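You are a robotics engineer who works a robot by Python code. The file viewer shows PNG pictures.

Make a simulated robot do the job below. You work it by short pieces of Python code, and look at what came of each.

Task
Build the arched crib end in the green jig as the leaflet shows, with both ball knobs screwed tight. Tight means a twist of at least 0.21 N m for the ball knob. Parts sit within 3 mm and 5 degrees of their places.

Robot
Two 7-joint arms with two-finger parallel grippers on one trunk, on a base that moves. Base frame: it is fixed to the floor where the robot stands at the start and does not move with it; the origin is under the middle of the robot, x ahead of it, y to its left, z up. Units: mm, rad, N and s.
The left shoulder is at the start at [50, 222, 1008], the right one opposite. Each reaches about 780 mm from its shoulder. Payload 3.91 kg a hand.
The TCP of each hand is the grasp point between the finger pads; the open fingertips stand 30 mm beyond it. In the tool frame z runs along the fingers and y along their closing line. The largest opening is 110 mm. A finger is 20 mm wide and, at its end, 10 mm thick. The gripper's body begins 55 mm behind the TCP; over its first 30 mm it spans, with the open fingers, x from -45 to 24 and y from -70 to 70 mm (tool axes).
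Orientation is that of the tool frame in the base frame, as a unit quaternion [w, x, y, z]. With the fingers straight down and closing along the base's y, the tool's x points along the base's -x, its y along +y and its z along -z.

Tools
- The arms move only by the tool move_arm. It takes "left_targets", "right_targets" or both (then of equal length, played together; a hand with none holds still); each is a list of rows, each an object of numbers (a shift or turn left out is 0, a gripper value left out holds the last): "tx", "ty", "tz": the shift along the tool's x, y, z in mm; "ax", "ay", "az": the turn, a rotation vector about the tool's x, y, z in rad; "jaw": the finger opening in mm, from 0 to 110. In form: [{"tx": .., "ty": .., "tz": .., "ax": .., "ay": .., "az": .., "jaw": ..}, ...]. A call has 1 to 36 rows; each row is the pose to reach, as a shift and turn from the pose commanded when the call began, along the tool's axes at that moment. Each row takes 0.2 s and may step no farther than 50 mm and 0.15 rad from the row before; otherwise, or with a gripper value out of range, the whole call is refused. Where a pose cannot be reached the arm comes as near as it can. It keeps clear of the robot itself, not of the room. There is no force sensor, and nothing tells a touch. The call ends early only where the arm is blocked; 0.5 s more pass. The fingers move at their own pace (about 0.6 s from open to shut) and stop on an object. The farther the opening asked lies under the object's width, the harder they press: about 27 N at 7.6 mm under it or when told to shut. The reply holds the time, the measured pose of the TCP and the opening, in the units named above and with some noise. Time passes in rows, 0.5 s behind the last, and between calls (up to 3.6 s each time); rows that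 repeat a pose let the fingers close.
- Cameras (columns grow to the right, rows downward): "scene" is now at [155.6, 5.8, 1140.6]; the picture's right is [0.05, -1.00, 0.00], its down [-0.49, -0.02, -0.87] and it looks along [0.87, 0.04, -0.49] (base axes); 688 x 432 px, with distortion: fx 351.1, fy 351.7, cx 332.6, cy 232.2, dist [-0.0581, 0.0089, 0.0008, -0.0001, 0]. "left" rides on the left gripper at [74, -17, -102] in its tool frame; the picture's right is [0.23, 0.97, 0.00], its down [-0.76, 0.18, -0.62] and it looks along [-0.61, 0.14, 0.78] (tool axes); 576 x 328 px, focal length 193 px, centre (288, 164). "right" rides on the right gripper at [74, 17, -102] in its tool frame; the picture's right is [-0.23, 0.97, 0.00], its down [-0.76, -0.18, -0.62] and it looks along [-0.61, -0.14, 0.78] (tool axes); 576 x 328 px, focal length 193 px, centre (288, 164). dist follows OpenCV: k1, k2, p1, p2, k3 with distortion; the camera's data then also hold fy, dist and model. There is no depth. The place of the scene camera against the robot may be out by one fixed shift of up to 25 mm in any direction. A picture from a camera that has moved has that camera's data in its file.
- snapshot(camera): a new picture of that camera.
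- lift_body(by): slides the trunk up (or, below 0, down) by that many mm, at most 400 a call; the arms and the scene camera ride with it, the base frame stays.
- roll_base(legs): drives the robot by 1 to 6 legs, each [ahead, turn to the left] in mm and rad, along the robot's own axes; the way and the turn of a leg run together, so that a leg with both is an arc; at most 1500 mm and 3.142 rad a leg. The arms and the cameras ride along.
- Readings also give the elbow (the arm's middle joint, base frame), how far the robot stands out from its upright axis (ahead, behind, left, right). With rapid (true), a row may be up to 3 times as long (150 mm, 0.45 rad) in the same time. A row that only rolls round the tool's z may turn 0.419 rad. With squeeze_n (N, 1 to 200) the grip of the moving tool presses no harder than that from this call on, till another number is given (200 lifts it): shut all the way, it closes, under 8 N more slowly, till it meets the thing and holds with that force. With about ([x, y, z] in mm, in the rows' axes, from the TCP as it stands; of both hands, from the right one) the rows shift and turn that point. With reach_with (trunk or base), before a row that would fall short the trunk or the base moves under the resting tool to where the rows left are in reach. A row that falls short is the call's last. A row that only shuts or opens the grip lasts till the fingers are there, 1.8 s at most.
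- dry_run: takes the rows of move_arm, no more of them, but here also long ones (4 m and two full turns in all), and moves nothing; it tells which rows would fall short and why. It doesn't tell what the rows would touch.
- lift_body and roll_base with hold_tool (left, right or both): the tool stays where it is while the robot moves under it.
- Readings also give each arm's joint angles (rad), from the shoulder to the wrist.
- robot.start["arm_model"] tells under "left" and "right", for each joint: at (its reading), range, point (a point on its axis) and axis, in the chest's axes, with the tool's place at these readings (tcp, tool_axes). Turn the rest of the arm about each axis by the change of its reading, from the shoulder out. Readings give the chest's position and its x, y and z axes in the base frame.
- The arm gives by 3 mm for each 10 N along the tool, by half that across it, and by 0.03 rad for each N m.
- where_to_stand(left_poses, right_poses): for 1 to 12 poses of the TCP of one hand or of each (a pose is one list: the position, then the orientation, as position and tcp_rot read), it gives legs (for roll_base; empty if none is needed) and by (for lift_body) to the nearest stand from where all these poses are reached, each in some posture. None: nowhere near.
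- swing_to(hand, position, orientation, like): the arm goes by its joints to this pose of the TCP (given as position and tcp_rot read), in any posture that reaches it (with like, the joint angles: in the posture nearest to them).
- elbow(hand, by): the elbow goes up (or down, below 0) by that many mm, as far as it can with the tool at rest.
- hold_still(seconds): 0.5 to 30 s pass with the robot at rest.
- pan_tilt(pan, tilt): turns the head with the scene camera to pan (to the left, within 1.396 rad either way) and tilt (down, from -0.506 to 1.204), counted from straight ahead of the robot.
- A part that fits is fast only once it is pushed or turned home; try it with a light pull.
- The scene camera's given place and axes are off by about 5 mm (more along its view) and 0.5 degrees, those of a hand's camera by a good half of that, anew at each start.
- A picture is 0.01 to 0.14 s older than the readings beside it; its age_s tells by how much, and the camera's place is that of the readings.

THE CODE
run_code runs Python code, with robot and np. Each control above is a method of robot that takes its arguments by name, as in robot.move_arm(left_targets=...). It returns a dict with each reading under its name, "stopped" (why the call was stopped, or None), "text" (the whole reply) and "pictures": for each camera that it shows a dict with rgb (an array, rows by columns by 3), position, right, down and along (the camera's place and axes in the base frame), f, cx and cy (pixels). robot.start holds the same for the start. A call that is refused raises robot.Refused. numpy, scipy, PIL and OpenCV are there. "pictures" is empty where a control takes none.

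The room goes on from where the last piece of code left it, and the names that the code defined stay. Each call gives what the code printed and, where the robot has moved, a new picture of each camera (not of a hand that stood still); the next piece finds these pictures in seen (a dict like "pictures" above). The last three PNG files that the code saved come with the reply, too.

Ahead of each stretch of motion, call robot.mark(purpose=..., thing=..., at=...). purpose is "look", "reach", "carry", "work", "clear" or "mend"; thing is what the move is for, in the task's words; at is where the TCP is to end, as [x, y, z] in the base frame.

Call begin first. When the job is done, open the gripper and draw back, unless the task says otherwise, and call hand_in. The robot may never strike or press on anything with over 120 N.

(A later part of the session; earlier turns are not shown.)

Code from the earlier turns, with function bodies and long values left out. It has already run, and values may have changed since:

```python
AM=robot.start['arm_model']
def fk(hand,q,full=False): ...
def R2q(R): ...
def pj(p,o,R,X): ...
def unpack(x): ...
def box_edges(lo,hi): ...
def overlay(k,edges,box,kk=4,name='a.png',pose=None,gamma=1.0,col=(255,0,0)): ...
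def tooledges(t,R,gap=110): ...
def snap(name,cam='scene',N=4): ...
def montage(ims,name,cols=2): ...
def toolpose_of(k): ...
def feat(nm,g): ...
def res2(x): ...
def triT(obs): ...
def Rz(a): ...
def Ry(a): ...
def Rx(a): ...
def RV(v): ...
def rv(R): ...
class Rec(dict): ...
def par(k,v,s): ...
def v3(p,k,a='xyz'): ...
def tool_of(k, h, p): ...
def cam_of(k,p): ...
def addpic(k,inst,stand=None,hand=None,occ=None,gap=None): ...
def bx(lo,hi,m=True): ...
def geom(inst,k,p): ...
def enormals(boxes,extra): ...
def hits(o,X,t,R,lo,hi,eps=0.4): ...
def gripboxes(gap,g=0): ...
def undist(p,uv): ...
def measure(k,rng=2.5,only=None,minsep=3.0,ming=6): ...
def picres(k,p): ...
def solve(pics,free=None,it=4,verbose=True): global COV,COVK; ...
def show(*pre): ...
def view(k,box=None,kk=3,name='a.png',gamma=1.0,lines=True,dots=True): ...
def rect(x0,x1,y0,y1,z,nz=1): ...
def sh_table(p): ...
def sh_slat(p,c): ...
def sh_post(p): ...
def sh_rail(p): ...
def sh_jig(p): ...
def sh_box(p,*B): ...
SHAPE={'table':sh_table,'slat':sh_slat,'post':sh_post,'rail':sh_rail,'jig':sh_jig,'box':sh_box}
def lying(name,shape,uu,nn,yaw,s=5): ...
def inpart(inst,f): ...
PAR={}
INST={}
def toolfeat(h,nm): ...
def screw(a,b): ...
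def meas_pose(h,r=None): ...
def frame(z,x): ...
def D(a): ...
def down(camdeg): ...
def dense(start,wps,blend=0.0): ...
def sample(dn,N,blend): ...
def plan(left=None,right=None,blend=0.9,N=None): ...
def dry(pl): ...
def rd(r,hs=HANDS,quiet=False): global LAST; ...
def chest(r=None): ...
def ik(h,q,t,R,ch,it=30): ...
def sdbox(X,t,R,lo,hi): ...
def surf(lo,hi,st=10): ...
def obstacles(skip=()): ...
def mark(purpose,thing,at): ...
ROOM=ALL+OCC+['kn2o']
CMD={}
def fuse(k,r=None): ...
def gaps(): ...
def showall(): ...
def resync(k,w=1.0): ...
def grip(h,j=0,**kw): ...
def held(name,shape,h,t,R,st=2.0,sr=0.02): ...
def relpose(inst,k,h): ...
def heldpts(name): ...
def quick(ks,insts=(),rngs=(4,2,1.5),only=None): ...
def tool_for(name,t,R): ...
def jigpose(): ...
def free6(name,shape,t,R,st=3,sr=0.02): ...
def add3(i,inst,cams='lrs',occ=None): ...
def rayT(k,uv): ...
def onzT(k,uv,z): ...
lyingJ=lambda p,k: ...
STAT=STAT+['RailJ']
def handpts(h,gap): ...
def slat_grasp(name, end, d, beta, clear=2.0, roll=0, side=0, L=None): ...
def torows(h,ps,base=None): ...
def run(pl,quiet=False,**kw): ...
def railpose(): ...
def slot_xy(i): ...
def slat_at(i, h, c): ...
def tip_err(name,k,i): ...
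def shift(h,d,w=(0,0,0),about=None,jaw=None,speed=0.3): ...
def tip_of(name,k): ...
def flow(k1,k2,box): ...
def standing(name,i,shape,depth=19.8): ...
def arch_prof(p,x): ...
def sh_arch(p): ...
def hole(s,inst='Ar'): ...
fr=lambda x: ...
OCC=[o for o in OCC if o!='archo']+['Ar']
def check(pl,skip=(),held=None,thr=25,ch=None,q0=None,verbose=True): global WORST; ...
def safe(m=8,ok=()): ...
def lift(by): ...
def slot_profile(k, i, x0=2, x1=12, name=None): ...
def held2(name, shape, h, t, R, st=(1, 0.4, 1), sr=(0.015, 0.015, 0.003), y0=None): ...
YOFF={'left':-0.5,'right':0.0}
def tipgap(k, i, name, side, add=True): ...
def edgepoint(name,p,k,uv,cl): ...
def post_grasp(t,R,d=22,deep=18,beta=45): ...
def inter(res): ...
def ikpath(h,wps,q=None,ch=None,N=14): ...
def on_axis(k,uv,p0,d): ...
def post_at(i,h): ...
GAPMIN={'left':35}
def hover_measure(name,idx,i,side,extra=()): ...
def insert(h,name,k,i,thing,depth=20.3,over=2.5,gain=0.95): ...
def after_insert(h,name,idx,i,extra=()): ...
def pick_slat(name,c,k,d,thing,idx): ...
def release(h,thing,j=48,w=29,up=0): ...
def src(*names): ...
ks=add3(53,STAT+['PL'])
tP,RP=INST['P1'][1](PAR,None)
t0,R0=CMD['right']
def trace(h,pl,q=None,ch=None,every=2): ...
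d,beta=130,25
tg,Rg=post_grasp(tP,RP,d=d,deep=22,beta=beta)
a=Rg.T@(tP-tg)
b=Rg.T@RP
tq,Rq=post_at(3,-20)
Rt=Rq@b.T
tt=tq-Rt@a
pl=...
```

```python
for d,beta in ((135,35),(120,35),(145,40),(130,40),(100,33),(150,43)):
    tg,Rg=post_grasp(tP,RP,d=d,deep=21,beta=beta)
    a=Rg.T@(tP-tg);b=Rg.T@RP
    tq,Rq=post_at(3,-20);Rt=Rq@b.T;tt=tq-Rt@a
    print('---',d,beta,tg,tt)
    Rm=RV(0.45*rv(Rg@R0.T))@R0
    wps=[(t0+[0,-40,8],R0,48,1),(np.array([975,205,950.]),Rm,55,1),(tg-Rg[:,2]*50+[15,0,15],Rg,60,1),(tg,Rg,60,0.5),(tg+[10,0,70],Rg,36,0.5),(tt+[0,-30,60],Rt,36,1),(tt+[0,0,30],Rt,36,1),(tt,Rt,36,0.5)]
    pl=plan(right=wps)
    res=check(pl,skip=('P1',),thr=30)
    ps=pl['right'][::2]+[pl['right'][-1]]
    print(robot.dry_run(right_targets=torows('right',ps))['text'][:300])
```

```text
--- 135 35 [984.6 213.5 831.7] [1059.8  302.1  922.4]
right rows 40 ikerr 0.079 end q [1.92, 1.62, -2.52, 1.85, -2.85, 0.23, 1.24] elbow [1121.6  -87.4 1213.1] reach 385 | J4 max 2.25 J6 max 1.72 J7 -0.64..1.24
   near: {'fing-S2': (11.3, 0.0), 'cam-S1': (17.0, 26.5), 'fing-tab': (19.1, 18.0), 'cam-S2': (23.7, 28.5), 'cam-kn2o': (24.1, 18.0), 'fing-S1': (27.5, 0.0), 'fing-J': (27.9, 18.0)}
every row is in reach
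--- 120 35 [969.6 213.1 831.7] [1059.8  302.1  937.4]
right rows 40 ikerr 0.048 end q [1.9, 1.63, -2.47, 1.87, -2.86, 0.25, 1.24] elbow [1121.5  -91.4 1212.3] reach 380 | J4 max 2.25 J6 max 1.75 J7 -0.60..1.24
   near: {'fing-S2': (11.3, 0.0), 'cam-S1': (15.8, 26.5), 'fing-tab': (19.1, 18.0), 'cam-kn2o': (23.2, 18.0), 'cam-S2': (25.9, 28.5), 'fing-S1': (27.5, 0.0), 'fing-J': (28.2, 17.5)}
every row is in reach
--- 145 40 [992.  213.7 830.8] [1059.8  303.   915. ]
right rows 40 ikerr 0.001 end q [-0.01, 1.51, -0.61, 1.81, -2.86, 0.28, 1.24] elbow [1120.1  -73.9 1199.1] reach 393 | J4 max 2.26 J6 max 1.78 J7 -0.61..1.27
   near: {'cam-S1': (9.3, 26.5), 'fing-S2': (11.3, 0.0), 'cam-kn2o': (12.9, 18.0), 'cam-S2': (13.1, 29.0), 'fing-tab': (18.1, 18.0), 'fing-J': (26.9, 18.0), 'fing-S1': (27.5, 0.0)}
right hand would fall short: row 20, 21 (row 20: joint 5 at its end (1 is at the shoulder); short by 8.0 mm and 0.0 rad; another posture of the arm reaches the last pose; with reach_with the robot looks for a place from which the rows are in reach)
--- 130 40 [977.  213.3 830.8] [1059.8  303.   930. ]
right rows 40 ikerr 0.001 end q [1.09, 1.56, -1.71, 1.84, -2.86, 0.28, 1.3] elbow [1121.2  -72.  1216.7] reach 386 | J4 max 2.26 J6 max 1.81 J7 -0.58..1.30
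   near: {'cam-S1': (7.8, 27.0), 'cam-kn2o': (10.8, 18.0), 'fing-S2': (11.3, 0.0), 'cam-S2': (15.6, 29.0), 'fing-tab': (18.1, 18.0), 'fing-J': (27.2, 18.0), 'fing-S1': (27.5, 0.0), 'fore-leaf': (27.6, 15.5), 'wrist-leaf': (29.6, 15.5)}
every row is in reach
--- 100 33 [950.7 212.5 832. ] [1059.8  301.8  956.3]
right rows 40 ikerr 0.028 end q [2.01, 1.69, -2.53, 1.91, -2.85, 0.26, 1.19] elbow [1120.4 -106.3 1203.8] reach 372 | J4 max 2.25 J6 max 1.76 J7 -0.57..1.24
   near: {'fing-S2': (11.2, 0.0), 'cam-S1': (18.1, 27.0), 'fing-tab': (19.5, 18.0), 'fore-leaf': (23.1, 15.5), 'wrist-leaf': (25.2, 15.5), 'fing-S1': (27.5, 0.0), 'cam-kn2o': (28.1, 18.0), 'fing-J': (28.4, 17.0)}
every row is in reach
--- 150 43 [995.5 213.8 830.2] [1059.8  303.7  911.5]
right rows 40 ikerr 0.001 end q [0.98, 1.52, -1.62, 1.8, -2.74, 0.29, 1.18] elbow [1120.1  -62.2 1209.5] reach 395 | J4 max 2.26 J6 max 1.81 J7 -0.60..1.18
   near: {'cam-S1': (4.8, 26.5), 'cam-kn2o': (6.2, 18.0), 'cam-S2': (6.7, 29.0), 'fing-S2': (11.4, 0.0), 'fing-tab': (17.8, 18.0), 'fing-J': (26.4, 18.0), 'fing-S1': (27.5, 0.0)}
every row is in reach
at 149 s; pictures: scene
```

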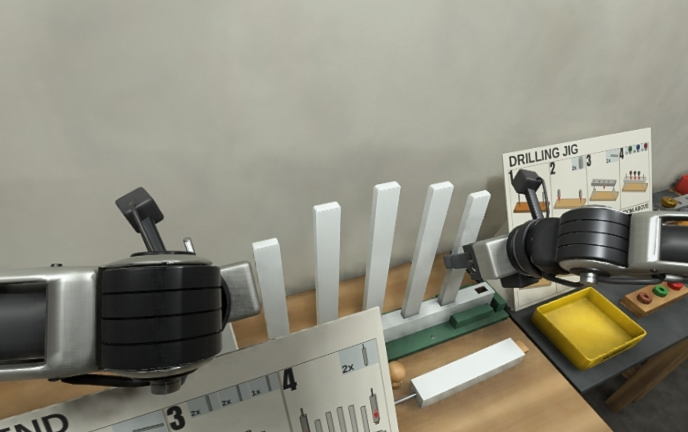

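```python
for d,beta in ((112,35),(112,30),(112,25),(112,38),(95,35)):
    tg,Rg=post_grasp(tP,RP,d=d,deep=21,beta=beta)
    a=Rg.T@(tP-tg);b=Rg.T@RP
    tq,Rq=post_at(3,-20);Rt=Rq@b.T;tt=tq-Rt@a
    print('---',d,beta,tg,tt)
    Rm=RV(0.45*rv(Rg@R0.T))@R0
    wps=[(t0+[0,-40,8],R0,48,1),(np.array([975,205,950.]),Rm,55,1),(tg-Rg[:,2]*50+[15,0,15],Rg,60,1),(tg,Rg,60,0.5),(tg+[10,0,70],Rg,36,0.5),(tt+[0,-30,60],Rt,36,1),(tt+[0,0,30],Rt,36,1),(tt,Rt,36,0.5),(tt+[0,0,-12],Rt,36,0.5),(tt+[0,-50,10],Rt,36,0.5)]
    pl=plan(right=wps)
    res=check(pl,skip=('P1',),thr=30,held=None)
    ps=pl['right'][:30:3]+pl['right'][30:]
    print(len(ps),robot.dry_run(right_targets=torows('right',ps))['text'][:300])
# swivel sweep at the end pose
ch=chest()
tg,Rg=post_grasp(tP,RP,d=112,deep=21,beta=35);a=Rg.T@(tP-tg);b=Rg.T@RP;Rt=Rq@b.T;tt=tq-Rt@a
from scipy.optimize import least_squares
def ikz(h,q0,t,R,ze):
    def f(q):
        p,Rr,pts,_=fk(h,q,True);p=ch[1]@p+ch[0];Rr=ch[1]@Rr;W=pts@ch[1].T+ch[0]
        return np.r_[p-t,200*rv(Rr@R.T),0.1*(W[3][2]-ze)]
    s=least_squares(f,q0);p,Rr,pts,_=fk(h,s.x,True);return s.x,(pts@ch[1].T+ch[0])[3],np.abs(s.fun).max()
q=np.array(LAST['right_joint angles'])
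for ze in (1260,1220,1180,1140,1100,1060):
    x,E,e=ikz('right',q,tt,Rt,ze);print(ze,[round(float(v),2) for v in x],E,round(e,2))
print(LAST['right_elbow'] if 'right_elbow' in LAST else LAST.keys())
```

```text
--- 112 35 [961.6 212.8 831.7] [1059.8  302.1  945.4]
right rows 43 ikerr 0.040 end q [1.86, 1.87, -2.4, 2.03, -2.79, 0.28, 1.01] elbow [1112.3 -156.2 1194.3] reach 344 | J4 max 2.25 J6 max 1.77 J7 -0.58..1.23
   near: {'fing-S2': (11.2, 0.0), 'cam-S1': (14.9, 27.0), 'fing-tab': (18.9, 18.0), 'cam-kn2o': (23.1, 18.0), 'cam-S2': (27.1, 28.5), 'fing-S1': (27.5, 0.0), 'fore-leaf': (27.5, 15.5), 'fing-J': (28.3, 18.0), 'wrist-leaf': (29.6, 15.5)}
23 right hand would fall short: row 20, 21 (row 20: joint 3, 5 at its end (1 is at the shoulder); short by 17.0 mm and 0.0 rad; another posture of the arm reaches the last pose; with reach_with the robot looks for a place from which the rows are in reach)
--- 112 30 [964.3 212.9 832.4] [1059.8  301.5  942.7]
right rows 42 ikerr 0.094 end q [2.02, 1.96, -2.53, 2.02, -2.84, 0.23, 0.96] elbow [1103.2 -175.  1169.8] reach 346 | J4 max 2.25 J6 max 1.68 J7 -0.63..1.13
   near: {'fing-S2': (11.5, 0.0), 'fing-tab': (18.0, 17.0), 'cam-S1': (23.7, 26.0), 'fing-J': (26.9, 17.0), 'fing-S1': (27.5, 0.0)}
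22 every row is in reach
--- 112 25 [967.  213.  832.8] [1059.8  301.   940. ]
right rows 42 ikerr 0.161 end q [1.96, 2.0, -2.46, 2.01, -2.84, 0.14, 0.94] elbow [1099.3 -188.2 1171.9] reach 347 | J4 max 2.24 J6 max 1.60 J7 -0.68..1.10
   near: {'fing-S2': (11.4, 0.0), 'fing-tab': (17.9, 17.0), 'fing-J': (27.0, 17.0), 'fing-S1': (27.5, 0.0)}
22 every row is in reach
--- 112 38 [960.  212.8 831.2] [1059.8  302.7  947. ]
right rows 43 ikerr 0.001 end q [1.7, 1.82, -2.25, 2.03, -2.68, 0.31, 0.97] elbow [1115.9 -146.1 1209.3] reach 343 | J4 max 2.25 J6 max 1.81 J7 -0.55..1.28
   near: {'cam-S1': (10.2, 27.0), 'fing-S2': (11.3, 0.0), 'cam-kn2o': (15.6, 18.0), 'fore-leaf': (17.0, 15.5), 'fing-tab': (18.2, 18.0), 'wrist-leaf': (19.0, 15.5), 'cam-S2': (22.5, 29.0), 'fing-S1': (27.5, 0.0), 'fing-J': (27.8, 18.0)}
23 every row is in reach
--- 95 35 [944.6 212.3 831.7] [1059.8  302.1  962.4]
right rows 43 ikerr 0.001 end q [1.75, 1.87, -2.25, 2.06, -2.69, 0.3, 0.94] elbow [1112.5 -159.8 1204. ] reach 336 | J4 max 2.25 J6 max 1.80 J7 -0.54..1.23
   near: {'fore-leaf': (11.0, 15.5), 'fing-S2': (11.2, 0.0), 'wrist-leaf': (13.0, 15.5), 'cam-S1': (14.5, 27.5), 'fing-tab': (18.9, 18.0), 'cam-kn2o': (23.2, 18.0), 'fing-S1': (27.5, 0.0), 'fing-J': (28.7, 18.0)}
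23 every row is in reach
1260 [-0.55, 1.75, -0.22, 1.88, -3.67, 0.33, 2.24] [1117.5  -48.1 1260. ] 0.0
1220 [-1.86, 1.54, 1.23, 1.88, -3.21, 0.27, 1.62] [1121.8  -82.1 1220. ] 0.0
1180 [2.42, 1.75, -2.92, 1.88, -2.75, 0.3, 1.01] [1117.4 -107.3 1180. ] 0.0
1140 [2.56, 1.91, -2.93, 1.88, -2.46, 0.39, 0.59] [1106.  -125.5 1140. ] 0.0
1100 [2.65, 2.06, -2.89, 1.88, -2.33, 0.5, 0.31] [1088.2 -137.3 1100. ] 0.0
1060 [2.74, 2.22, -2.83, 1.88, -2.27, 0.63, 0.09] [1063.6 -142.1 1060. ] 0.0
[922.3, -890.5, 1217.2]
at 149 s; pictures: scene
```

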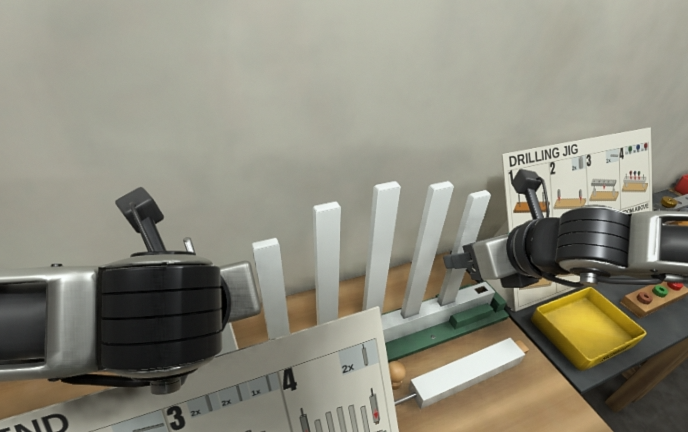

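```python
print(ch[0])
for dz in (0,-60,-100,-140,-180):
  for d,beta in ((125,35),(125,28)):
    ch2=(ch[0]+[0,0,dz],ch[1])
    tg,Rg=post_grasp(tP,RP,d=d,deep=21,beta=beta)
    a=Rg.T@(tP-tg);b=Rg.T@RP
    tq,Rq=post_at(3,-20);Rt=Rq@b.T;tt=tq-Rt@a
    print('---',dz,d,beta,tg,tt)
    Rm=RV(0.45*rv(Rg@R0.T))@R0
    wps=[(t0+[0,-40,8],R0,48,1),(np.array([975,205,950.]),Rm,55,1),(tg-Rg[:,2]*50+[15,0,15],Rg,60,1),(tg,Rg,60,0.5),(tg+[10,0,70],Rg,36,0.5),(tt+[0,-30,60],Rt,36,1),(tt+[0,0,30],Rt,36,1),(tt,Rt,36,0.5)]
    pl=plan(right=wps)
    res=check(pl,skip=('P1',),thr=15,held=None,ch=ch2)
```

```text
[ 601.4 -139.  1229.3]
--- 0 125 35 [974.6 213.2 831.7] [1059.8  302.1  932.4]
right rows 40 ikerr 0.059 end q [1.89, 1.63, -2.48, 1.86, -2.86, 0.24, 1.25] elbow [1121.6  -89.7 1212.8] reach 382 | J4 max 2.25 J6 max 1.74 J7 -0.61..1.25
   near: {'fing-S2': (11.3, 0.0)}
--- 0 125 28 [978.4 213.3 832.6] [1059.8  301.3  928.6]
right rows 39 ikerr 0.150 end q [1.91, 1.72, -2.46, 1.87, -2.82, 0.16, 1.14] elbow [1119.8 -114.9 1204. ] reach 379 | J4 max 2.24 J6 max 1.62 J7 -0.68..1.14
   near: {'fing-S2': (11.5, 0.0)}
--- -60 125 35 [974.6 213.2 831.7] [1059.8  302.1  932.4]
right rows 40 ikerr 0.001 end q [1.29, 1.68, -1.77, 1.96, -2.68, 0.31, 1.1] elbow [1121.6 -105.  1169.6] reach 358 | J4 max 2.31 J6 max 1.88 J7 -0.67..1.10
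   near: {'fing-S2': (11.3, 0.0)}
--- -60 125 28 [978.4 213.3 832.6] [1059.8  301.3  928.6]
right rows 39 ikerr 0.010 end q [2.12, 1.8, -2.55, 1.96, -2.83, 0.27, 1.08] elbow [1115.7 -130.9 1124.9] reach 359 | J4 max 2.30 J6 max 1.76 J7 -0.74..1.13
   near: {'fing-S2': (11.5, 0.0)}
--- -100 125 35 [974.6 213.2 831.7] [1059.8  302.1  932.4]
right rows 40 ikerr 0.001 end q [1.24, 1.74, -1.59, 2.02, -2.36, 0.37, 0.82] elbow [1120.4 -118.7 1138.9] reach 346 | J4 max 2.32 J6 max 1.97 J7 -0.71..0.82
   near: {'fing-S2': (11.3, 0.0)}
--- -100 125 28 [978.4 213.3 832.6] [1059.8  301.3  928.6]
right rows 39 ikerr 0.001 end q [1.59, 1.77, -1.98, 2.02, -2.78, 0.29, 1.14] elbow [1119.1 -130.1 1120.5] reach 344 | J4 max 2.31 J6 max 1.86 J7 -0.77..1.14
   near: {'fing-S2': (11.5, 0.0)}
--- -140 125 35 [974.6 213.2 831.7] [1059.8  302.1  932.4]
right rows 40 ikerr 0.001 end q [1.42, 1.78, -1.61, 2.05, -2.1, 0.49, 0.58] elbow [1119.  -131.3 1094.7] reach 338 | J4 max 2.31 J6 max 2.00 J7 -0.71..0.69
   near: {'fing-S2': (11.3, 0.0)}
--- -140 125 28 [978.4 213.3 832.6] [1059.8  301.3  928.6]
right rows 39 ikerr 0.001 end q [1.41, 1.8, -1.69, 2.07, -2.46, 0.33, 0.88] elbow [1117.8 -139.  1094.8] reach 334 | J4 max 2.30 J6 max 1.95 J7 -0.80..0.88
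   near: {'fing-S2': (11.5, 0.0)}
--- -180 125 35 [974.6 213.2 831.7] [1059.8  302.1  932.4]
right rows 40 ikerr 0.001 end q [1.75, 1.8, -1.75, 2.06, -1.95, 0.67, 0.42] elbow [1118.  -136.5 1037.4] reach 335 | J4 max 2.27 J6 max 2.01 J7 -0.72..0.63
   near: {'fing-S2': (11.3, 0.0)}
--- -180 125 28 [978.4 213.3 832.6] [1059.8  301.3  928.6]
right rows 39 ikerr 0.001 end q [1.49, 1.83, -1.62, 2.1, -2.16, 0.44, 0.62] elbow [1116.2 -147.8 1053. ] reach 327 | J4 max 2.27 J6 max 2.00 J7 -0.81..0.63
   near: {'fing-S2': (11.5, 0.0)}
at 149 s; pictures: none, as the robot has not moved
```

```python
tA,RA=INST['Ar'][1](PAR,None);print(tA,rv(RA))
print([ (np.round(lo),np.round(hi)) for lo,hi,m in SHAPE['arch'](PAR)[0]][:20])
def arch_grasp(t,R,beta=25,cam=0,deep=30,x=0):
    Rt=R@Ry(D(-beta))@down(cam);c=t+R@np.array([x,0,PAR['arch.t0']-deep]);return c-Rt@np.array([0,0,30.]),Rt
def arch_at(h):
    t,R=railpose();return t+R@np.array([0,0,PAR['rail.h']+PAR['post.L']+h]),R
print(railpose()[0],arch_at(0)[0])
tl,Rl=CMD['left'];print(Rl)
for beta,cam in ((25,0),(25,180),(10,0),(35,0),(0,0),(0,180)):
    tg,Rg=arch_grasp(tA,RA,beta,cam);a=Rg.T@(tA-tg);b=Rg.T@RA
    print('----',beta,cam,tg,Rg[:,2],Rg[:,0])
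    pl=plan(left=[(tl+[0,-38,22],Rl,56,1),(np.array([500,280,1110.]),RV(0.3*rv(Rg@Rl.T))@Rl,56,1),(tg+[0,0,170],Rg,56,1),(tg+[0,0,100],Rg,56,1)])
    res=check(pl,thr=30)
    q=res['left']
    sv=CMD['left'];CMD['left']=(tg,Rg)
    ch2=(ch[0]+[0,0,-100],ch[1]);check(plan(left=[(tg+[0,0,5],Rg,56,1)]),ch=ch2,q0={'left':q},thr=40,skip=('Ar',))
    tq,Rq=arch_at(0);Rt=Rq@b.T;tt=tq-Rt@a
    CMD['left']=(tg+[0,0,100],Rg)
    check(plan(left=[(np.array([tg[0],tg[1],tt[2]+95]),Rg,30,1),(tt+[0,0,95],Rt,30,1),(tt,Rt,30,1)]),q0={'left':q},thr=40,skip=('Ar',))
    CMD['left']=sv
```

```text
[269.7 288.9 795. ] [0. 0. 0.]
[(array([-250.,  -14.,    0.]), array([-216.,   14.,   42.])), (array([-216.,  -14.,    1.]), array([-198.,   14.,   42.])), (array([-198.,  -14.,    3.]), array([-180.,   14.,   42.])), (array([-180.,  -14.,    6.]), array([-162.,   14.,   44.])), (array([-162.,  -14.,   12.]), array([-144.,   14.,   48.])), (array([-144.,  -14.,   19.]), array([-126.,   14.,   54.])), (array([-126.,  -14.,   28.]), array([-108.,   14.,   62.])), (array([-108.,  -14.,   36.]), array([-90.,  14.,  70.])), (array([-90., -14.,  44.]), array([-72.,  14.,  78.])), (array([-72., -14.,  51.]), array([-54.,  14.,  86.])), (array([-54., -14.,  56.]), array([-36.,  14.,  93.])), (array([-36., -14.,  59.]), array([-18.,  14.,  98.])), (array([-18., -14.,  60.]), array([  0.,  14., 101.])), (array([ -0., -14.,  60.]), array([ 18.,  14., 101.])), (array([ 18., -14.,  59.]), array([36., 14., 98.])), (array([ 36., -14.,  56.]), array([54., 14., 93.])), (array([ 54., -14.,  51.]), array([72., 14., 86.])), (array([ 72., -14.,  44.]), array([90., 14., 78.])), (array([ 90., -14.,  36.]), array([108.,  14.,  70.])), (array([108., -14.,  28.]), array([126.,  14.,  62.]))]
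[831.2 323.1 806.3] [ 831.2  323.1 1048.1]
[[ 0.   1.  -0. ]
 [ 0.7 -0.   0.7]
 [ 0.7 -0.  -0.7]]
---- 25 0 [257.  288.8 894.6] [ 0.4  0.  -0.9] [0.9 0.  0.4]
left rows 16 ikerr 0.000 end q [1.42, 1.29, -1.59, 1.62, -1.2, 1.28, -1.31] elbow [  99.5   13.8 1213.6] reach 432 | J4 max 2.33 J6 max 1.73 J7 -1.31..1.78
   near: {'hous-leaf': (-1.9, 0.0), 'fing-PL': (6.4, 0.5), 'fing-Sm2': (26.7, 0.0), 'fing-leaf': (29.7, 1.0)}
left rows 2 ikerr 0.000 end q [1.43, 1.29, -1.58, 1.63, -1.19, 1.29, -1.31] elbow [  99.3   13.3 1114.7] reach 431 | J4 max 1.63 J6 max 1.29 J7 -1.31..-1.31
   near: {}
left rows 21 ikerr 0.001 end q [1.78, -0.3, -1.55, 0.82, -1.21, 1.28, -0.44] elbow [ 487.2  183.6 1286.8] reach 553 | J4 max 1.65 J6 max 1.84 J7 -1.29..-0.37
   near: {'fing-S0': (11.4, 20.0)}
---- 25 180 [257.  288.8 894.6] [ 0.4  0.  -0.9] [-0.9 -0.  -0.4]
left rows 18 ikerr 0.000 end q [1.0, 1.25, -1.06, 1.62, -1.33, 1.4, 1.87] elbow [ 102.2    9.5 1178.5] reach 432 | J4 max 2.20 J6 max 1.81 J7 1.78..2.00
   near: {'hous-leaf': (-1.4, 0.0), 'fing-PL': (5.5, 0.5), 'fing-Sm2': (26.8, 0.0)}
left rows 2 ikerr 0.000 end q [1.01, 1.26, -1.06, 1.63, -1.32, 1.42, 1.87] elbow [ 101.9    9.5 1079.7] reach 432 | J4 max 1.63 J6 max 1.42 J7 1.87..1.87
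   near: {}
left rows 21 ikerr 0.001 end q [1.63, -0.32, -1.27, 0.82, -1.54, 1.42, 2.72] elbow [ 492.5  186.5 1252.8] reach 553 | J4 max 1.65 J6 max 1.99 J7 1.89..2.83
   near: {'fing-S0': (11.4, 20.0)}
---- 10 0 [264.5 288.9 897. ] [ 0.2  0.  -1. ] [1.  0.  0.2]
left rows 16 ikerr 0.000 end q [1.48, 1.23, -1.6, 1.74, -1.47, 1.37, -1.06] elbow [ 106.1   30.6 1217.6] reach 407 | J4 max 2.30 J6 max 1.73 J7 -1.06..1.78
   near: {'hous-leaf': (-1.4, 0.0), 'fing-PL': (6.8, 0.5), 'fing-Sm2': (26.8, 0.0), 'fing-leaf': (29.8, 1.0)}
left rows 2 ikerr 0.000 end q [1.49, 1.23, -1.6, 1.75, -1.46, 1.38, -1.06] elbow [ 105.9   30.4 1118.8] reach 407 | J4 max 1.75 J6 max 1.38 J7 -1.06..-1.06
   near: {}
left rows 21 ikerr 0.152 end q [1.78, -0.4, -1.47, 0.67, -1.4, 1.52, -0.4] elbow [ 514.5  171.3 1286.2] reach 567 | J4 max 1.76 J6 max 1.95 J7 -1.06..-0.38
   near: {'fing-S0': (11.4, 20.0)}
---- 35 0 [252.5 288.8 892. ] [ 0.6  0.  -0.8] [0.8 0.  0.6]
left rows 15 ikerr 0.001 end q [1.38, 1.3, -1.6, 1.52, -0.99, 1.26, -1.5] elbow [  98.2    9.5 1209.9] reach 451 | J4 max 2.36 J6 max 1.73 J7 -1.50..1.78
   near: {'hous-leaf': (-0.8, 0.0), 'fing-PL': (6.9, 0.5), 'fing-Sm2': (26.9, 0.0), 'fing-leaf': (30.0, 0.5)}
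left rows 2 ikerr 0.000 end q [1.39, 1.3, -1.6, 1.53, -0.99, 1.27, -1.49] elbow [  97.9    8.8 1111.1] reach 451 | J4 max 1.53 J6 max 1.27 J7 -1.49..-1.49
   near: {}
left rows 21 ikerr 0.000 end q [1.75, -0.15, -1.58, 1.03, -1.16, 1.06, -0.42] elbow [ 445.1  197.9 1280.8] reach 529 | J4 max 1.66 J6 max 1.78 J7 -1.47..-0.39
   near: {'fing-S0': (11.4, 20.0)}
---- 0 0 [269.7 288.9 897.4] [ 0.  0. -1.] [1. 0. 0.]
left rows 16 ikerr 0.000 end q [1.51, 1.16, -1.63, 1.8, -1.62, 1.46, -0.92] elbow [ 114.1   47.8 1219.9] reach 395 | J4 max 2.27 J6 max 1.74 J7 -0.92..1.78
   near: {'hous-leaf': (-0.8, 0.0), 'fing-PL': (7.2, 0.5), 'fing-Sm2': (26.9, 0.0), 'fing-leaf': (29.9, 1.0)}
left rows 2 ikerr 0.000 end q [1.52, 1.17, -1.63, 1.8, -1.61, 1.47, -0.92] elbow [ 113.9   47.6 1121.3] reach 395 | J4 max 1.80 J6 max 1.47 J7 -0.92..-0.92
   near: {}
left rows 21 ikerr 0.258 end q [1.78, -0.4, -1.45, 0.65, -1.43, 1.65, -0.48] elbow [ 514.5  171.1 1287.1] reach 568 | J4 max 1.81 J6 max 1.98 J7 -0.93..-0.41
   near: {'fing-S0': (11.5, 20.0)}
---- 0 180 [269.7 288.9 897.4] [ 0.  0. -1.] [-1. -0.  0.]
left rows 17 ikerr 0.001 end q [1.12, 1.13, -1.15, 1.8, -1.75, 1.62, 2.2] elbow [ 117.5   43.9 1175.3] reach 395 | J4 max 2.19 J6 max 1.91 J7 1.78..2.21
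   near: {'hous-leaf': (-1.9, 0.0), 'fing-PL': (4.7, 0.5), 'fing-Sm2': (26.7, 0.0)}
left rows 2 ikerr 0.000 end q [1.13, 1.14, -1.14, 1.8, -1.74, 1.64, 2.2] elbow [ 117.4   44.3 1076.7] reach 395 | J4 max 1.80 J6 max 1.64 J7 2.20..2.20
   near: {}
left rows 21 ikerr 0.255 end q [1.91, -0.4, -1.69, 0.65, -1.1, 1.63, 2.64] elbow [ 514.5  162.9 1316.2] reach 568 | J4 max 1.81 J6 max 2.00 J7 2.21..2.74
   near: {'fing-S0': (11.5, 20.0), 'hous-leaf': (32.8, 0.0)}
at 149 s; pictures: none, as the robot has not moved
```

```python
print('now:');check({'left':[(tl,Rl,56)]},thr=30)
tgA,RgA=arch_grasp(tA,RA,35,0)
tg,Rg=post_grasp(tP,RP,d=128,deep=21,beta=34)
Rm=RV(0.40*rv(Rg@R0.T))@R0
hovR=tg-Rg[:,2]*30+[12,0,25]
WR=[(t0+[0,-42,8],R0,48,0.6),(np.array([985,200,960.]),Rm,55,1),(np.array([985,205,915.]),RV(0.85*rv(Rg@R0.T))@R0,60,1),(hovR,Rg,60,0.7)]
WL=[(tl+[0,-14,34],Rl,56,0.5),(tl+[0,-45,85],Rl,56,1),(np.array([470,262,1150.]),RV(0.3*rv(RgA@Rl.T))@Rl,56,1),(np.array([300,285,1110.]),RV(0.85*rv(RgA@Rl.T))@Rl,56,1),(tgA+[0,0,175],RgA,56,1)]
pl=plan(left=WL,right=WR)
res=check(pl,thr=35);inter(res);dry(pl);print(hovR,tgA)
```

```text
now:
left rows 1 ikerr 0.000 end q [1.46, 0.28, -1.66, 2.04, -2.49, 1.67, 1.75] elbow [ 317.4  201.3 1194.8] reach 341 | J4 max 2.04 J6 max 1.67 J7 1.75..1.75
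   near: {'hous-leaf': (1.6, 0.0), 'fing-PL': (9.2, 0.0), 'fing-Sm2': (21.4, 0.0)}
left rows 18 ikerr 0.001 end q [1.36, 1.32, -1.33, 1.56, -1.03, 1.46, -1.35] elbow [  95.8    3.1 1214.4] reach 444 | J4 max 2.42 J6 max 1.83 J7 -1.35..1.77
   near: {'hous-leaf': (4.0, 0.0), 'fing-PL': (9.1, 0.5), 'fing-Sm2': (22.6, 0.0)}
right rows 18 ikerr 0.001 end q [0.95, 1.08, -1.51, 1.97, -2.39, 1.73, -0.62] elbow [1077.4   38.8 1139. ] reach 357 | J4 max 2.27 J6 max 1.73 J7 -0.62..1.05
   near: {'fing-S2': (8.2, 0.0), 'fing-S1': (25.4, 0.0), 'fing-P1': (31.2, 17.0)}
between the arms: (265.2, 'hous', 'hous', 1.5)
dry: every row is in reach
[973.4 212.8 881.8] [252.5 288.8 892. ]
at 149 s; pictures: scene
```

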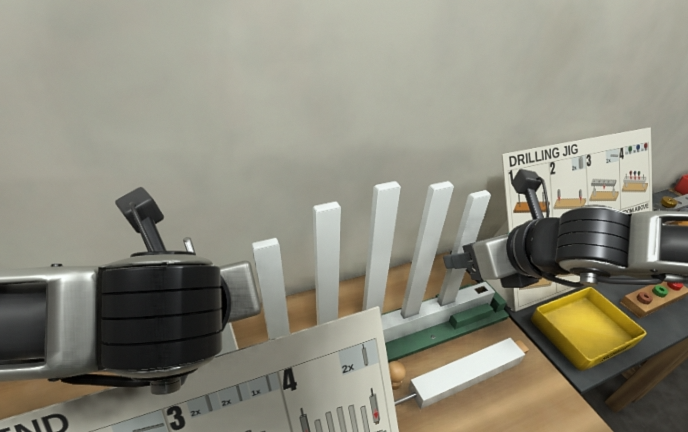

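```python
WR=[(t0+[0,-28,6],R0,48,0.5),(t0+[0,-55,8],R0,50,1),(np.array([985,200,960.]),Rm,55,1),(np.array([985,205,915.]),RV(0.85*rv(Rg@R0.T))@R0,60,1),(hovR,Rg,60,0.7)]
WL=[(tl+[0,-3,30],Rl,56,0.5),(tl+[0,-12,75],Rl,56,1),(tl+[-10,-22,110],Rl,56,1),(np.array([470,280,1150.]),RV(0.3*rv(RgA@Rl.T))@Rl,56,1),(np.array([300,288,1110.]),RV(0.85*rv(RgA@Rl.T))@Rl,56,1),(tgA+[0,0,175],RgA,56,1)]
pl=plan(left=WL,right=WR)
res=check(pl,thr=35);inter(res)
if dry(pl) and safe(8,ok=['hous-leaf']) and WORST[('left','hous','leaf')]>4:
    mark('reach','right post (left hand goes to the arch)',hovR)
    r=run(pl)
    for c,h in (('l','left'),('r','right'),('s','scene')): snap(c+'54',h)
    ks=add3(54,STAT+['Ar'],occ=[o for o in OCC if o!='Ar']);quick(ks,['P1','Ar'],(4,2,1.5));view('r54',kk=2,name='a.png');view('l54',kk=2,name='b.png')
```

```text
left rows 19 ikerr 0.001 end q [1.35, 1.32, -1.32, 1.56, -1.03, 1.46, -1.35] elbow [  95.8    3.1 1213.6] reach 444 | J4 max 2.35 J6 max 1.80 J7 -1.35..1.75
   near: {'hous-leaf': (5.4, 0.0), 'fing-PL': (9.1, 1.0), 'fing-Sm2': (21.7, 0.0)}
right rows 19 ikerr 0.001 end q [0.93, 1.08, -1.48, 1.97, -2.4, 1.74, -0.62] elbow [1077.3   37.5 1136.9] reach 357 | J4 max 2.28 J6 max 1.74 J7 -0.62..1.08
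   near: {'fing-S2': (8.2, 0.0), 'fing-S1': (24.2, 0.0), 'fing-P1': (31.2, 18.0)}
between the arms: (265.5, 'hous', 'hous', 0.5)
dry: every row is in reach
t 153.0 chest [ 602.2 -137.2 1233.3]
left [ 253.2  287.5 1065.4] err [ 0.7 -1.2 -1.6] mrad [-0.2 -1.5 -0.9] gap 55.8 elbow [  93.5    1.6 1213.7] q [1.31, 1.32, -1.29, 1.57, -1.04, 1.45, -1.35]
right [972.5 214.3 880.2] err [-0.8  1.5 -1.6] mrad [ 3.4 -6.2 -2.6] gap 60.0 elbow [1077.5   40.9 1141.7] q [0.96, 1.07, -1.53, 1.96, -2.4, 1.72, -0.6]
fit: {'l54': (43, 0.95), 'r54': (59, 0.9), 's54': (93, 0.91)}
l54. x=0.6(0.5) y=1.1(0.3) z=1.1(0.3) a=0.6m(0.7) b=-0.3m(0.9) c=-0.2m(0.8)
r54. x=0.2(0.1) y=0.0(0.1) z=-1.1(0.1) a=-2.7m(0.5) b=-0.6m(0.6) c=0.8m(0.6)
s54. x=0.3(0.3) y=-0.6(0.2) z=-0.7(0.2) a=0.9m(0.5) b=-1.1m(0.4) c=-2.2m(0.5)
P1. u=958.6(0.2) n=212.7(0.1) yaw=28.5m(1.3)
Ar. u=269.5(0.7) n=288.9(0.2) yaw=7.3m(1.0)
at 153 s; pictures: scene, right, left, a.png, b.png
```

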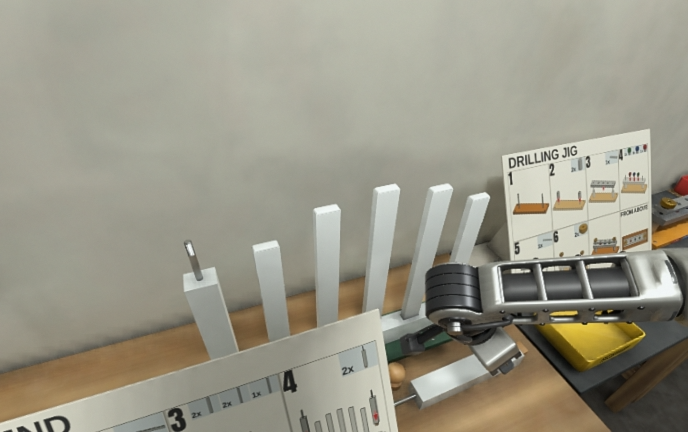

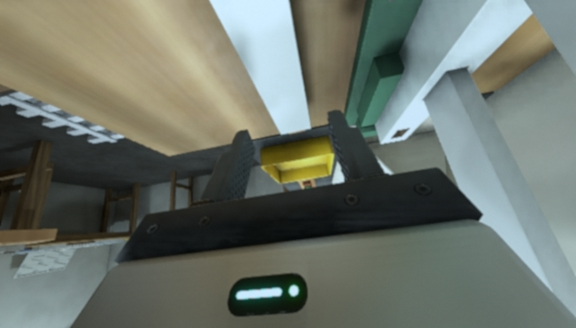

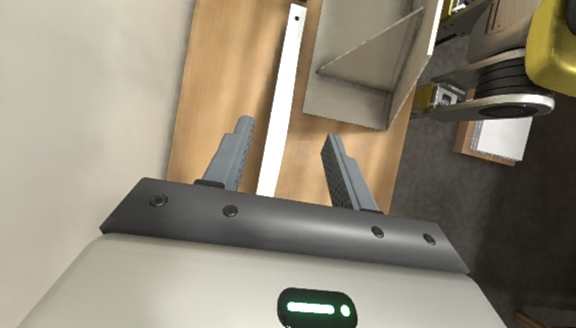

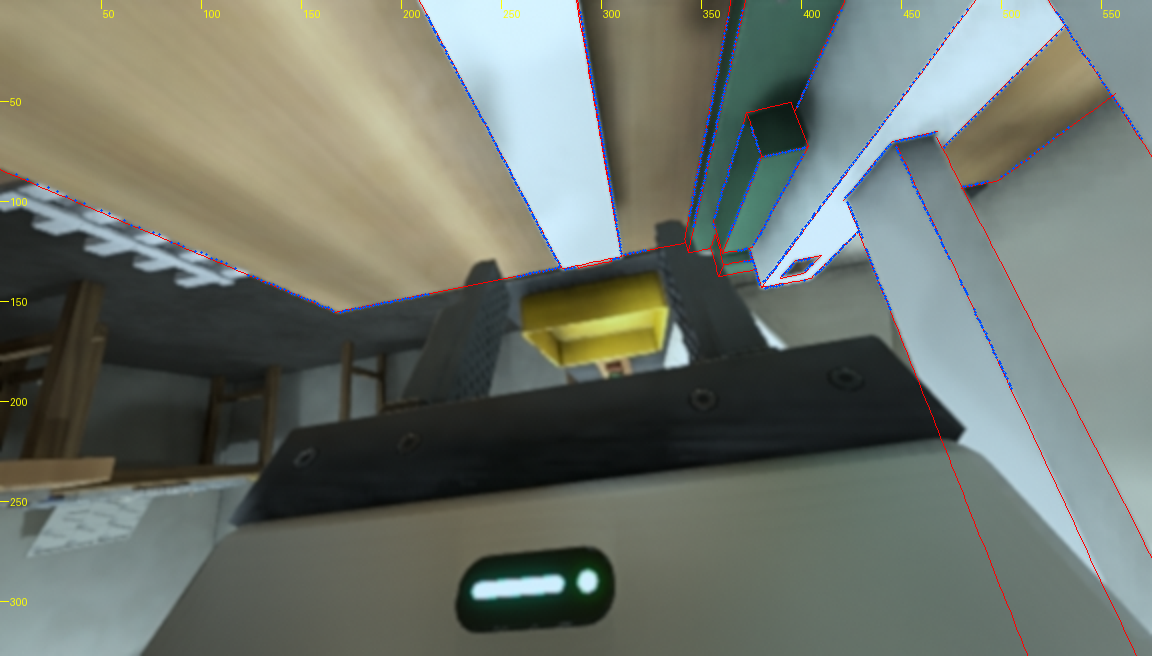

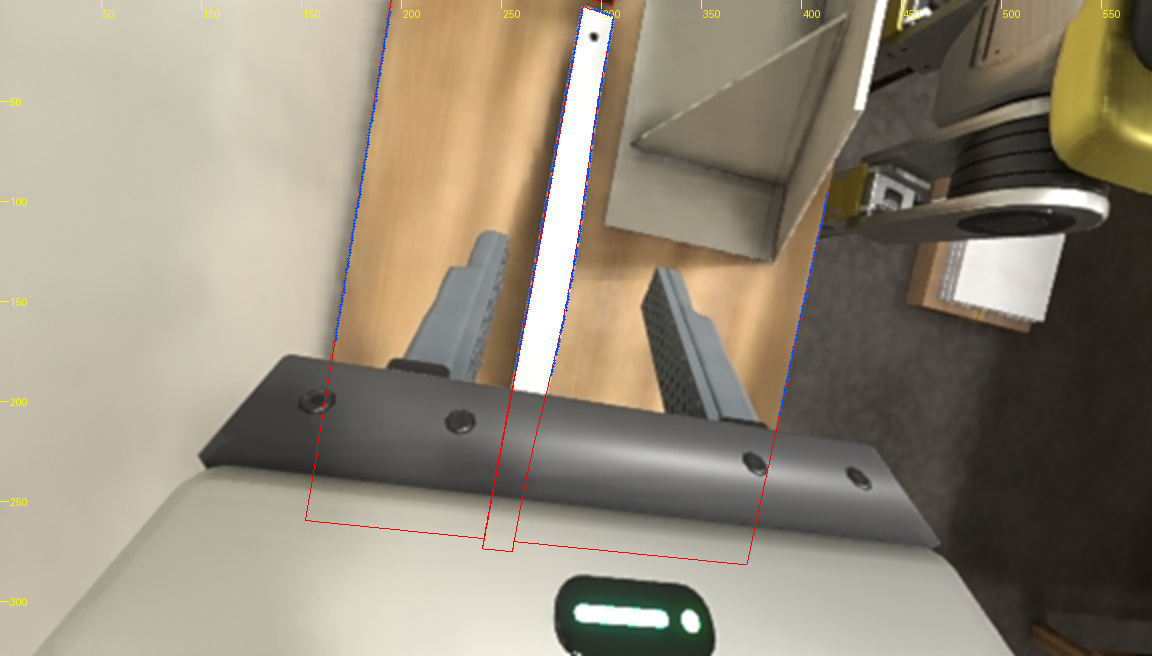

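```python
tP,RP=INST['P1'][1](PAR,None)
tg,Rg=post_grasp(tP,RP,d=128,deep=21,beta=34)
tt,Rt=tool_of('r54','right',PAR);dd=tt-CMD['right'][0];da=rv(Rt@CMD['right'][1].T);print(dd,da*1000)
tgc=tg-0.6*dd*[1,1,0];Rgc=RV(-0.5*da)@Rg
pl=plan(right=[(tgc,Rgc,56,0.4)])
res=check(pl,thr=30)
if safe(7):
    mark('reach','right post',tgc)
    r=run(pl);r=grip('right')
    snap('r55','right');snap('s55')
    ks=add3(55,STAT,cams='rs');quick(ks,['P1'],(4,2,1.5));view('r55',kk=2,name='a.png')
```

```text
[ 0.4  0.6 -0.8] [ 2.4 -6.2  0.2]
right rows 4 ikerr 0.000 end q [0.88, 1.02, -1.57, 1.84, -2.46, 1.61, -0.59] elbow [1067.9   45.6 1123.8] reach 388 | J4 max 1.95 J6 max 1.70 J7 -0.60..-0.59
   near: {'fing-tab': (6.3, 3.0), 'fing-P1': (9.8, 3.0), 'cam-kn2o': (13.1, 3.0), 'fing-J': (27.3, 3.0)}
NOT SAFE {('right', 'fing', 'tab'): 6.3}
at 153 s; pictures: none, as the robot has not moved
```

```python
if safe(5):
    mark('reach','right post',tgc)
    r=run(pl);r=grip('right')
    snap('r55','right');snap('s55')
    ks=add3(55,STAT,cams='rs');quick(ks,['P1'],(4,2,1.5));view('r55',kk=2,name='a.png')
```

```text
t 154.8 chest [ 601.4 -137.8 1231.3]
right [978.5 213.  832.8] err [0.5 0.1 0.9] mrad [ 6.6 -5.2  0.8] gap 55.9 elbow [1068.5   47.5 1129.6] q [0.93, 1.03, -1.62, 1.84, -2.44, 1.59, -0.57]
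right [978.5 213.2 832.8] err [0.6 0.3 0.9] mrad [ 6.3 -1.   0.7] gap 35.3
fit: {'r55': (55, 1.07), 's55': (95, 0.78)}
r55. x=-1.1(0.1) y=0.2(0.1) z=-1.8(0.0) a=-4.1m(0.3) b=-0.1m(0.5) c=0.8m(0.6)
s55. x=0.3(0.2) y=-0.5(0.2) z=-0.3(0.2) a=0.0m(0.5) b=-1.0m(0.4) c=-2.5m(0.5)
P1. u=958.5(0.2) n=212.5(0.1) yaw=28.6m(1.2)
at 156 s; pictures: scene, right, a.png
```

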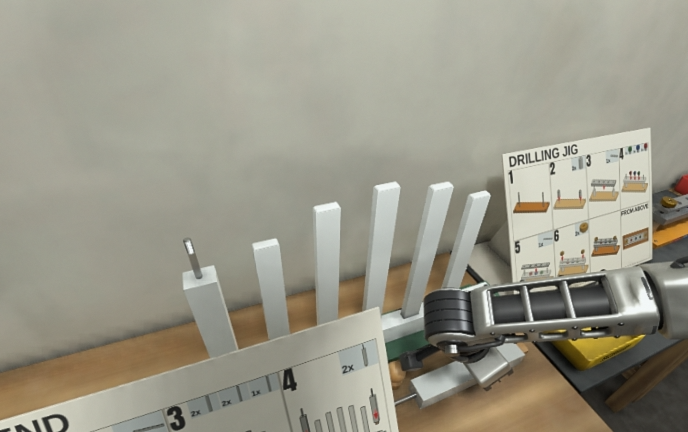

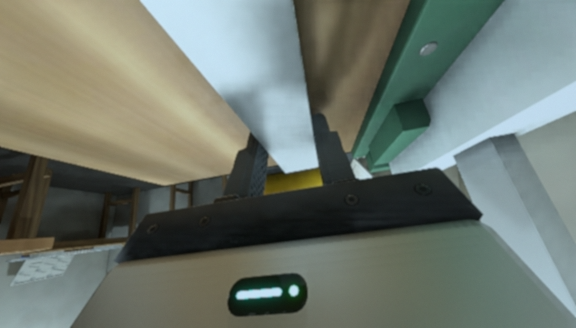

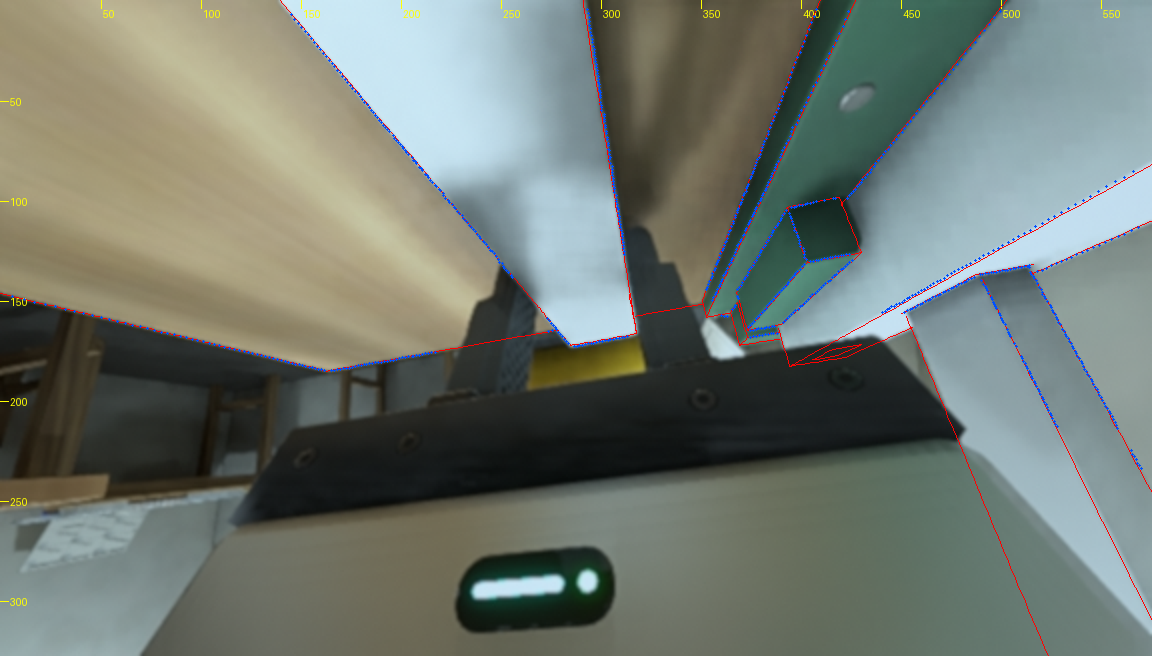

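```python
a,b=relpose('P1','r55','right');print(a,b,YOFF)
held2('P1R',('post',),'right',a,b)
STAT.remove('P1');ROOM.remove('P1');GAPMIN['right']=35
th,Rh=tool_for('P1R',*post_at(3,112));print(th)
t0,R0=CMD['right']
def sl(Ra,Rb,f): return RV(f*rv(Rb@Ra.T))@Ra
WR=[(t0+[3,0,35],R0,0,0.5),(np.array([1000,212,930.]),sl(R0,Rh,0.12),0,1),(np.array([1040,225,1020.]),sl(R0,Rh,0.6),0,1),(th+[0,-35,5],sl(R0,Rh,0.95),0,1),(th,Rh,0,0.6)]
pl=plan(right=WR);res=check(pl,held={'right':heldpts('P1R')},thr=40);dry(pl)
ch=chest();sv=dict(CMD);CMD['right']=(th-[0,0,100],Rh);CMD['left']=(CMD['left'][0]-[0,0,100],CMD['left'][1])
check(plan(right=[(th-[0,0,135],Rh,0,1)],left=[(CMD['left'][0]-[0,0,1],CMD['left'][1],56,1)]),held={'right':heldpts('P1R')},thr=40,ch=(ch[0]-[0,0,100],ch[1]),q0={'right':res['right']});CMD.update(sv)
```

```text
[38.3 -0.1 19.7] [[-0.8 -0.  -0.6]
 [-0.   1.   0. ]
 [ 0.6  0.  -0.8]] {'left': -0.5, 'right': 0.0}
[1059.8  301.1 1059.7]
right rows 19 ikerr 0.001 end q [1.32, 1.78, -1.59, 2.05, -2.23, 0.41, 0.7] elbow [1119.  -129.2 1241. ] reach 338 | J4 max 2.16 J6 max 1.64 J7 -0.59..0.70
   near: {'held-kn2o': (2.9, 0.5), 'held-tab': (8.1, 0.0), 'held-S1': (11.5, 9.0), 'fing-tab': (15.5, 0.0), 'held-S2': (21.0, 10.0), 'cam-kn2o': (22.3, 0.0), 'fing-S2': (30.9, 18.0), 'cam-S1': (32.6, 6.5), 'fing-J': (38.8, 0.0), 'held-tray': (39.2, 1.0), 'held-S0': (39.8, 6.5)}
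dry: every row is in reach
left rows 2 ikerr 0.001 end q [1.39, 1.33, -1.39, 1.57, -1.02, 1.44, -1.36] elbow [  95.3    3.2 1118.9] reach 443 | J4 max 1.57 J6 max 1.44 J7 -1.36..-1.36
   near: {}
right rows 2 ikerr 0.000 end q [1.34, 1.74, -1.73, 2.01, -2.48, 0.34, 0.9] elbow [1120.4 -119.2 1135. ] reach 347 | J4 max 2.03 J6 max 0.38 J7 0.79..0.90
   near: {'held-RailJ': (-8.7, 0.5), 'held-J': (11.2, 1.0), 'held-tab': (30.1, 1.0), 'fing-S2': (31.1, 1.0)}
at 156 s; pictures: scene
```

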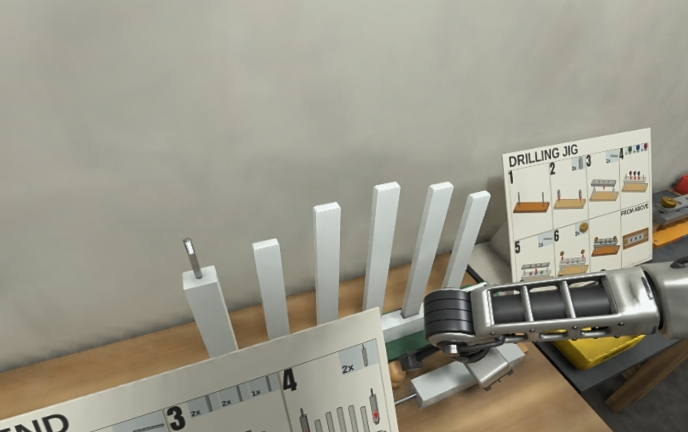

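```python
WR=[(t0+[5,-4,40],R0,0,0.5),(np.array([1000,195,930.]),sl(R0,Rh,0.12),0,1),(np.array([1045,200,1020.]),sl(R0,Rh,0.62),0,1),(th+[0,-50,3],sl(R0,Rh,0.95),0,1),(th,Rh,0,0.6)]
pl=plan(right=WR);res=check(pl,held={'right':heldpts('P1R')},thr=40)
if dry(pl) and safe(12,ok=['held-kn2o','held-tab']):
    mark('carry','right post',th-[0,0,100])
    r=run(pl)
    snap('r56','right');snap('s56')
    ks=add3(56,STAT+['P1R'],cams='rs');quick(ks,['P1R'],(5,3,1.5));view('r56',kk=2,name='a.png');tip_err('P1R','r56',3)
```

```text
right rows 20 ikerr 0.001 end q [1.39, 1.78, -1.65, 2.05, -2.22, 0.43, 0.68] elbow [1119.  -130.3 1237.1] reach 338 | J4 max 2.22 J6 max 1.64 J7 -0.59..0.68
   near: {'held-kn2o': (4.6, 0.0), 'held-tab': (8.0, 0.0), 'fing-tab': (15.3, 0.0), 'cam-kn2o': (22.2, 0.0), 'fing-S2': (30.9, 19.0), 'held-S1': (34.6, 9.5), 'held-tray': (38.5, 1.0), 'fing-J': (39.7, 0.0), 'held-tab2': (39.7, 0.0)}
dry: every row is in reach
t 160.3 chest [ 601.5 -137.8 1231.3]
right [1060.6  301.6 1062.5] err [0.8 0.5 2.8] mrad [ 4.7 -5.1 -6.4] gap 35.3 elbow [1119.2 -129.2 1241.1] q [1.34, 1.78, -1.61, 2.05, -2.24, 0.42, 0.7]
fit: {'r56': (45, 0.78), 's56': (141, 0.81)}
r56. x=-0.3(0.1) y=-0.6(0.1) z=-1.3(0.1) a=-1.9m(0.5) b=-1.4m(0.6) c=-1.3m(0.4)
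s56. x=0.4(0.2) y=-1.0(0.2) z=-0.6(0.2) a=1.3m(0.4) b=-1.1m(0.3) c=-2.0m(0.4)
P1R. x=1.0(0.2) y=0.1(0.1) z=-0.2(0.1) a=-1.7m(6.1) b=0.5m(1.1) c=0.7m(1.2)
tip-slot [  1.6   0.3 113.2] tilt mrad [ 6.1 -7.4 -2.8]
at 160 s; pictures: scene, right, a.png
```

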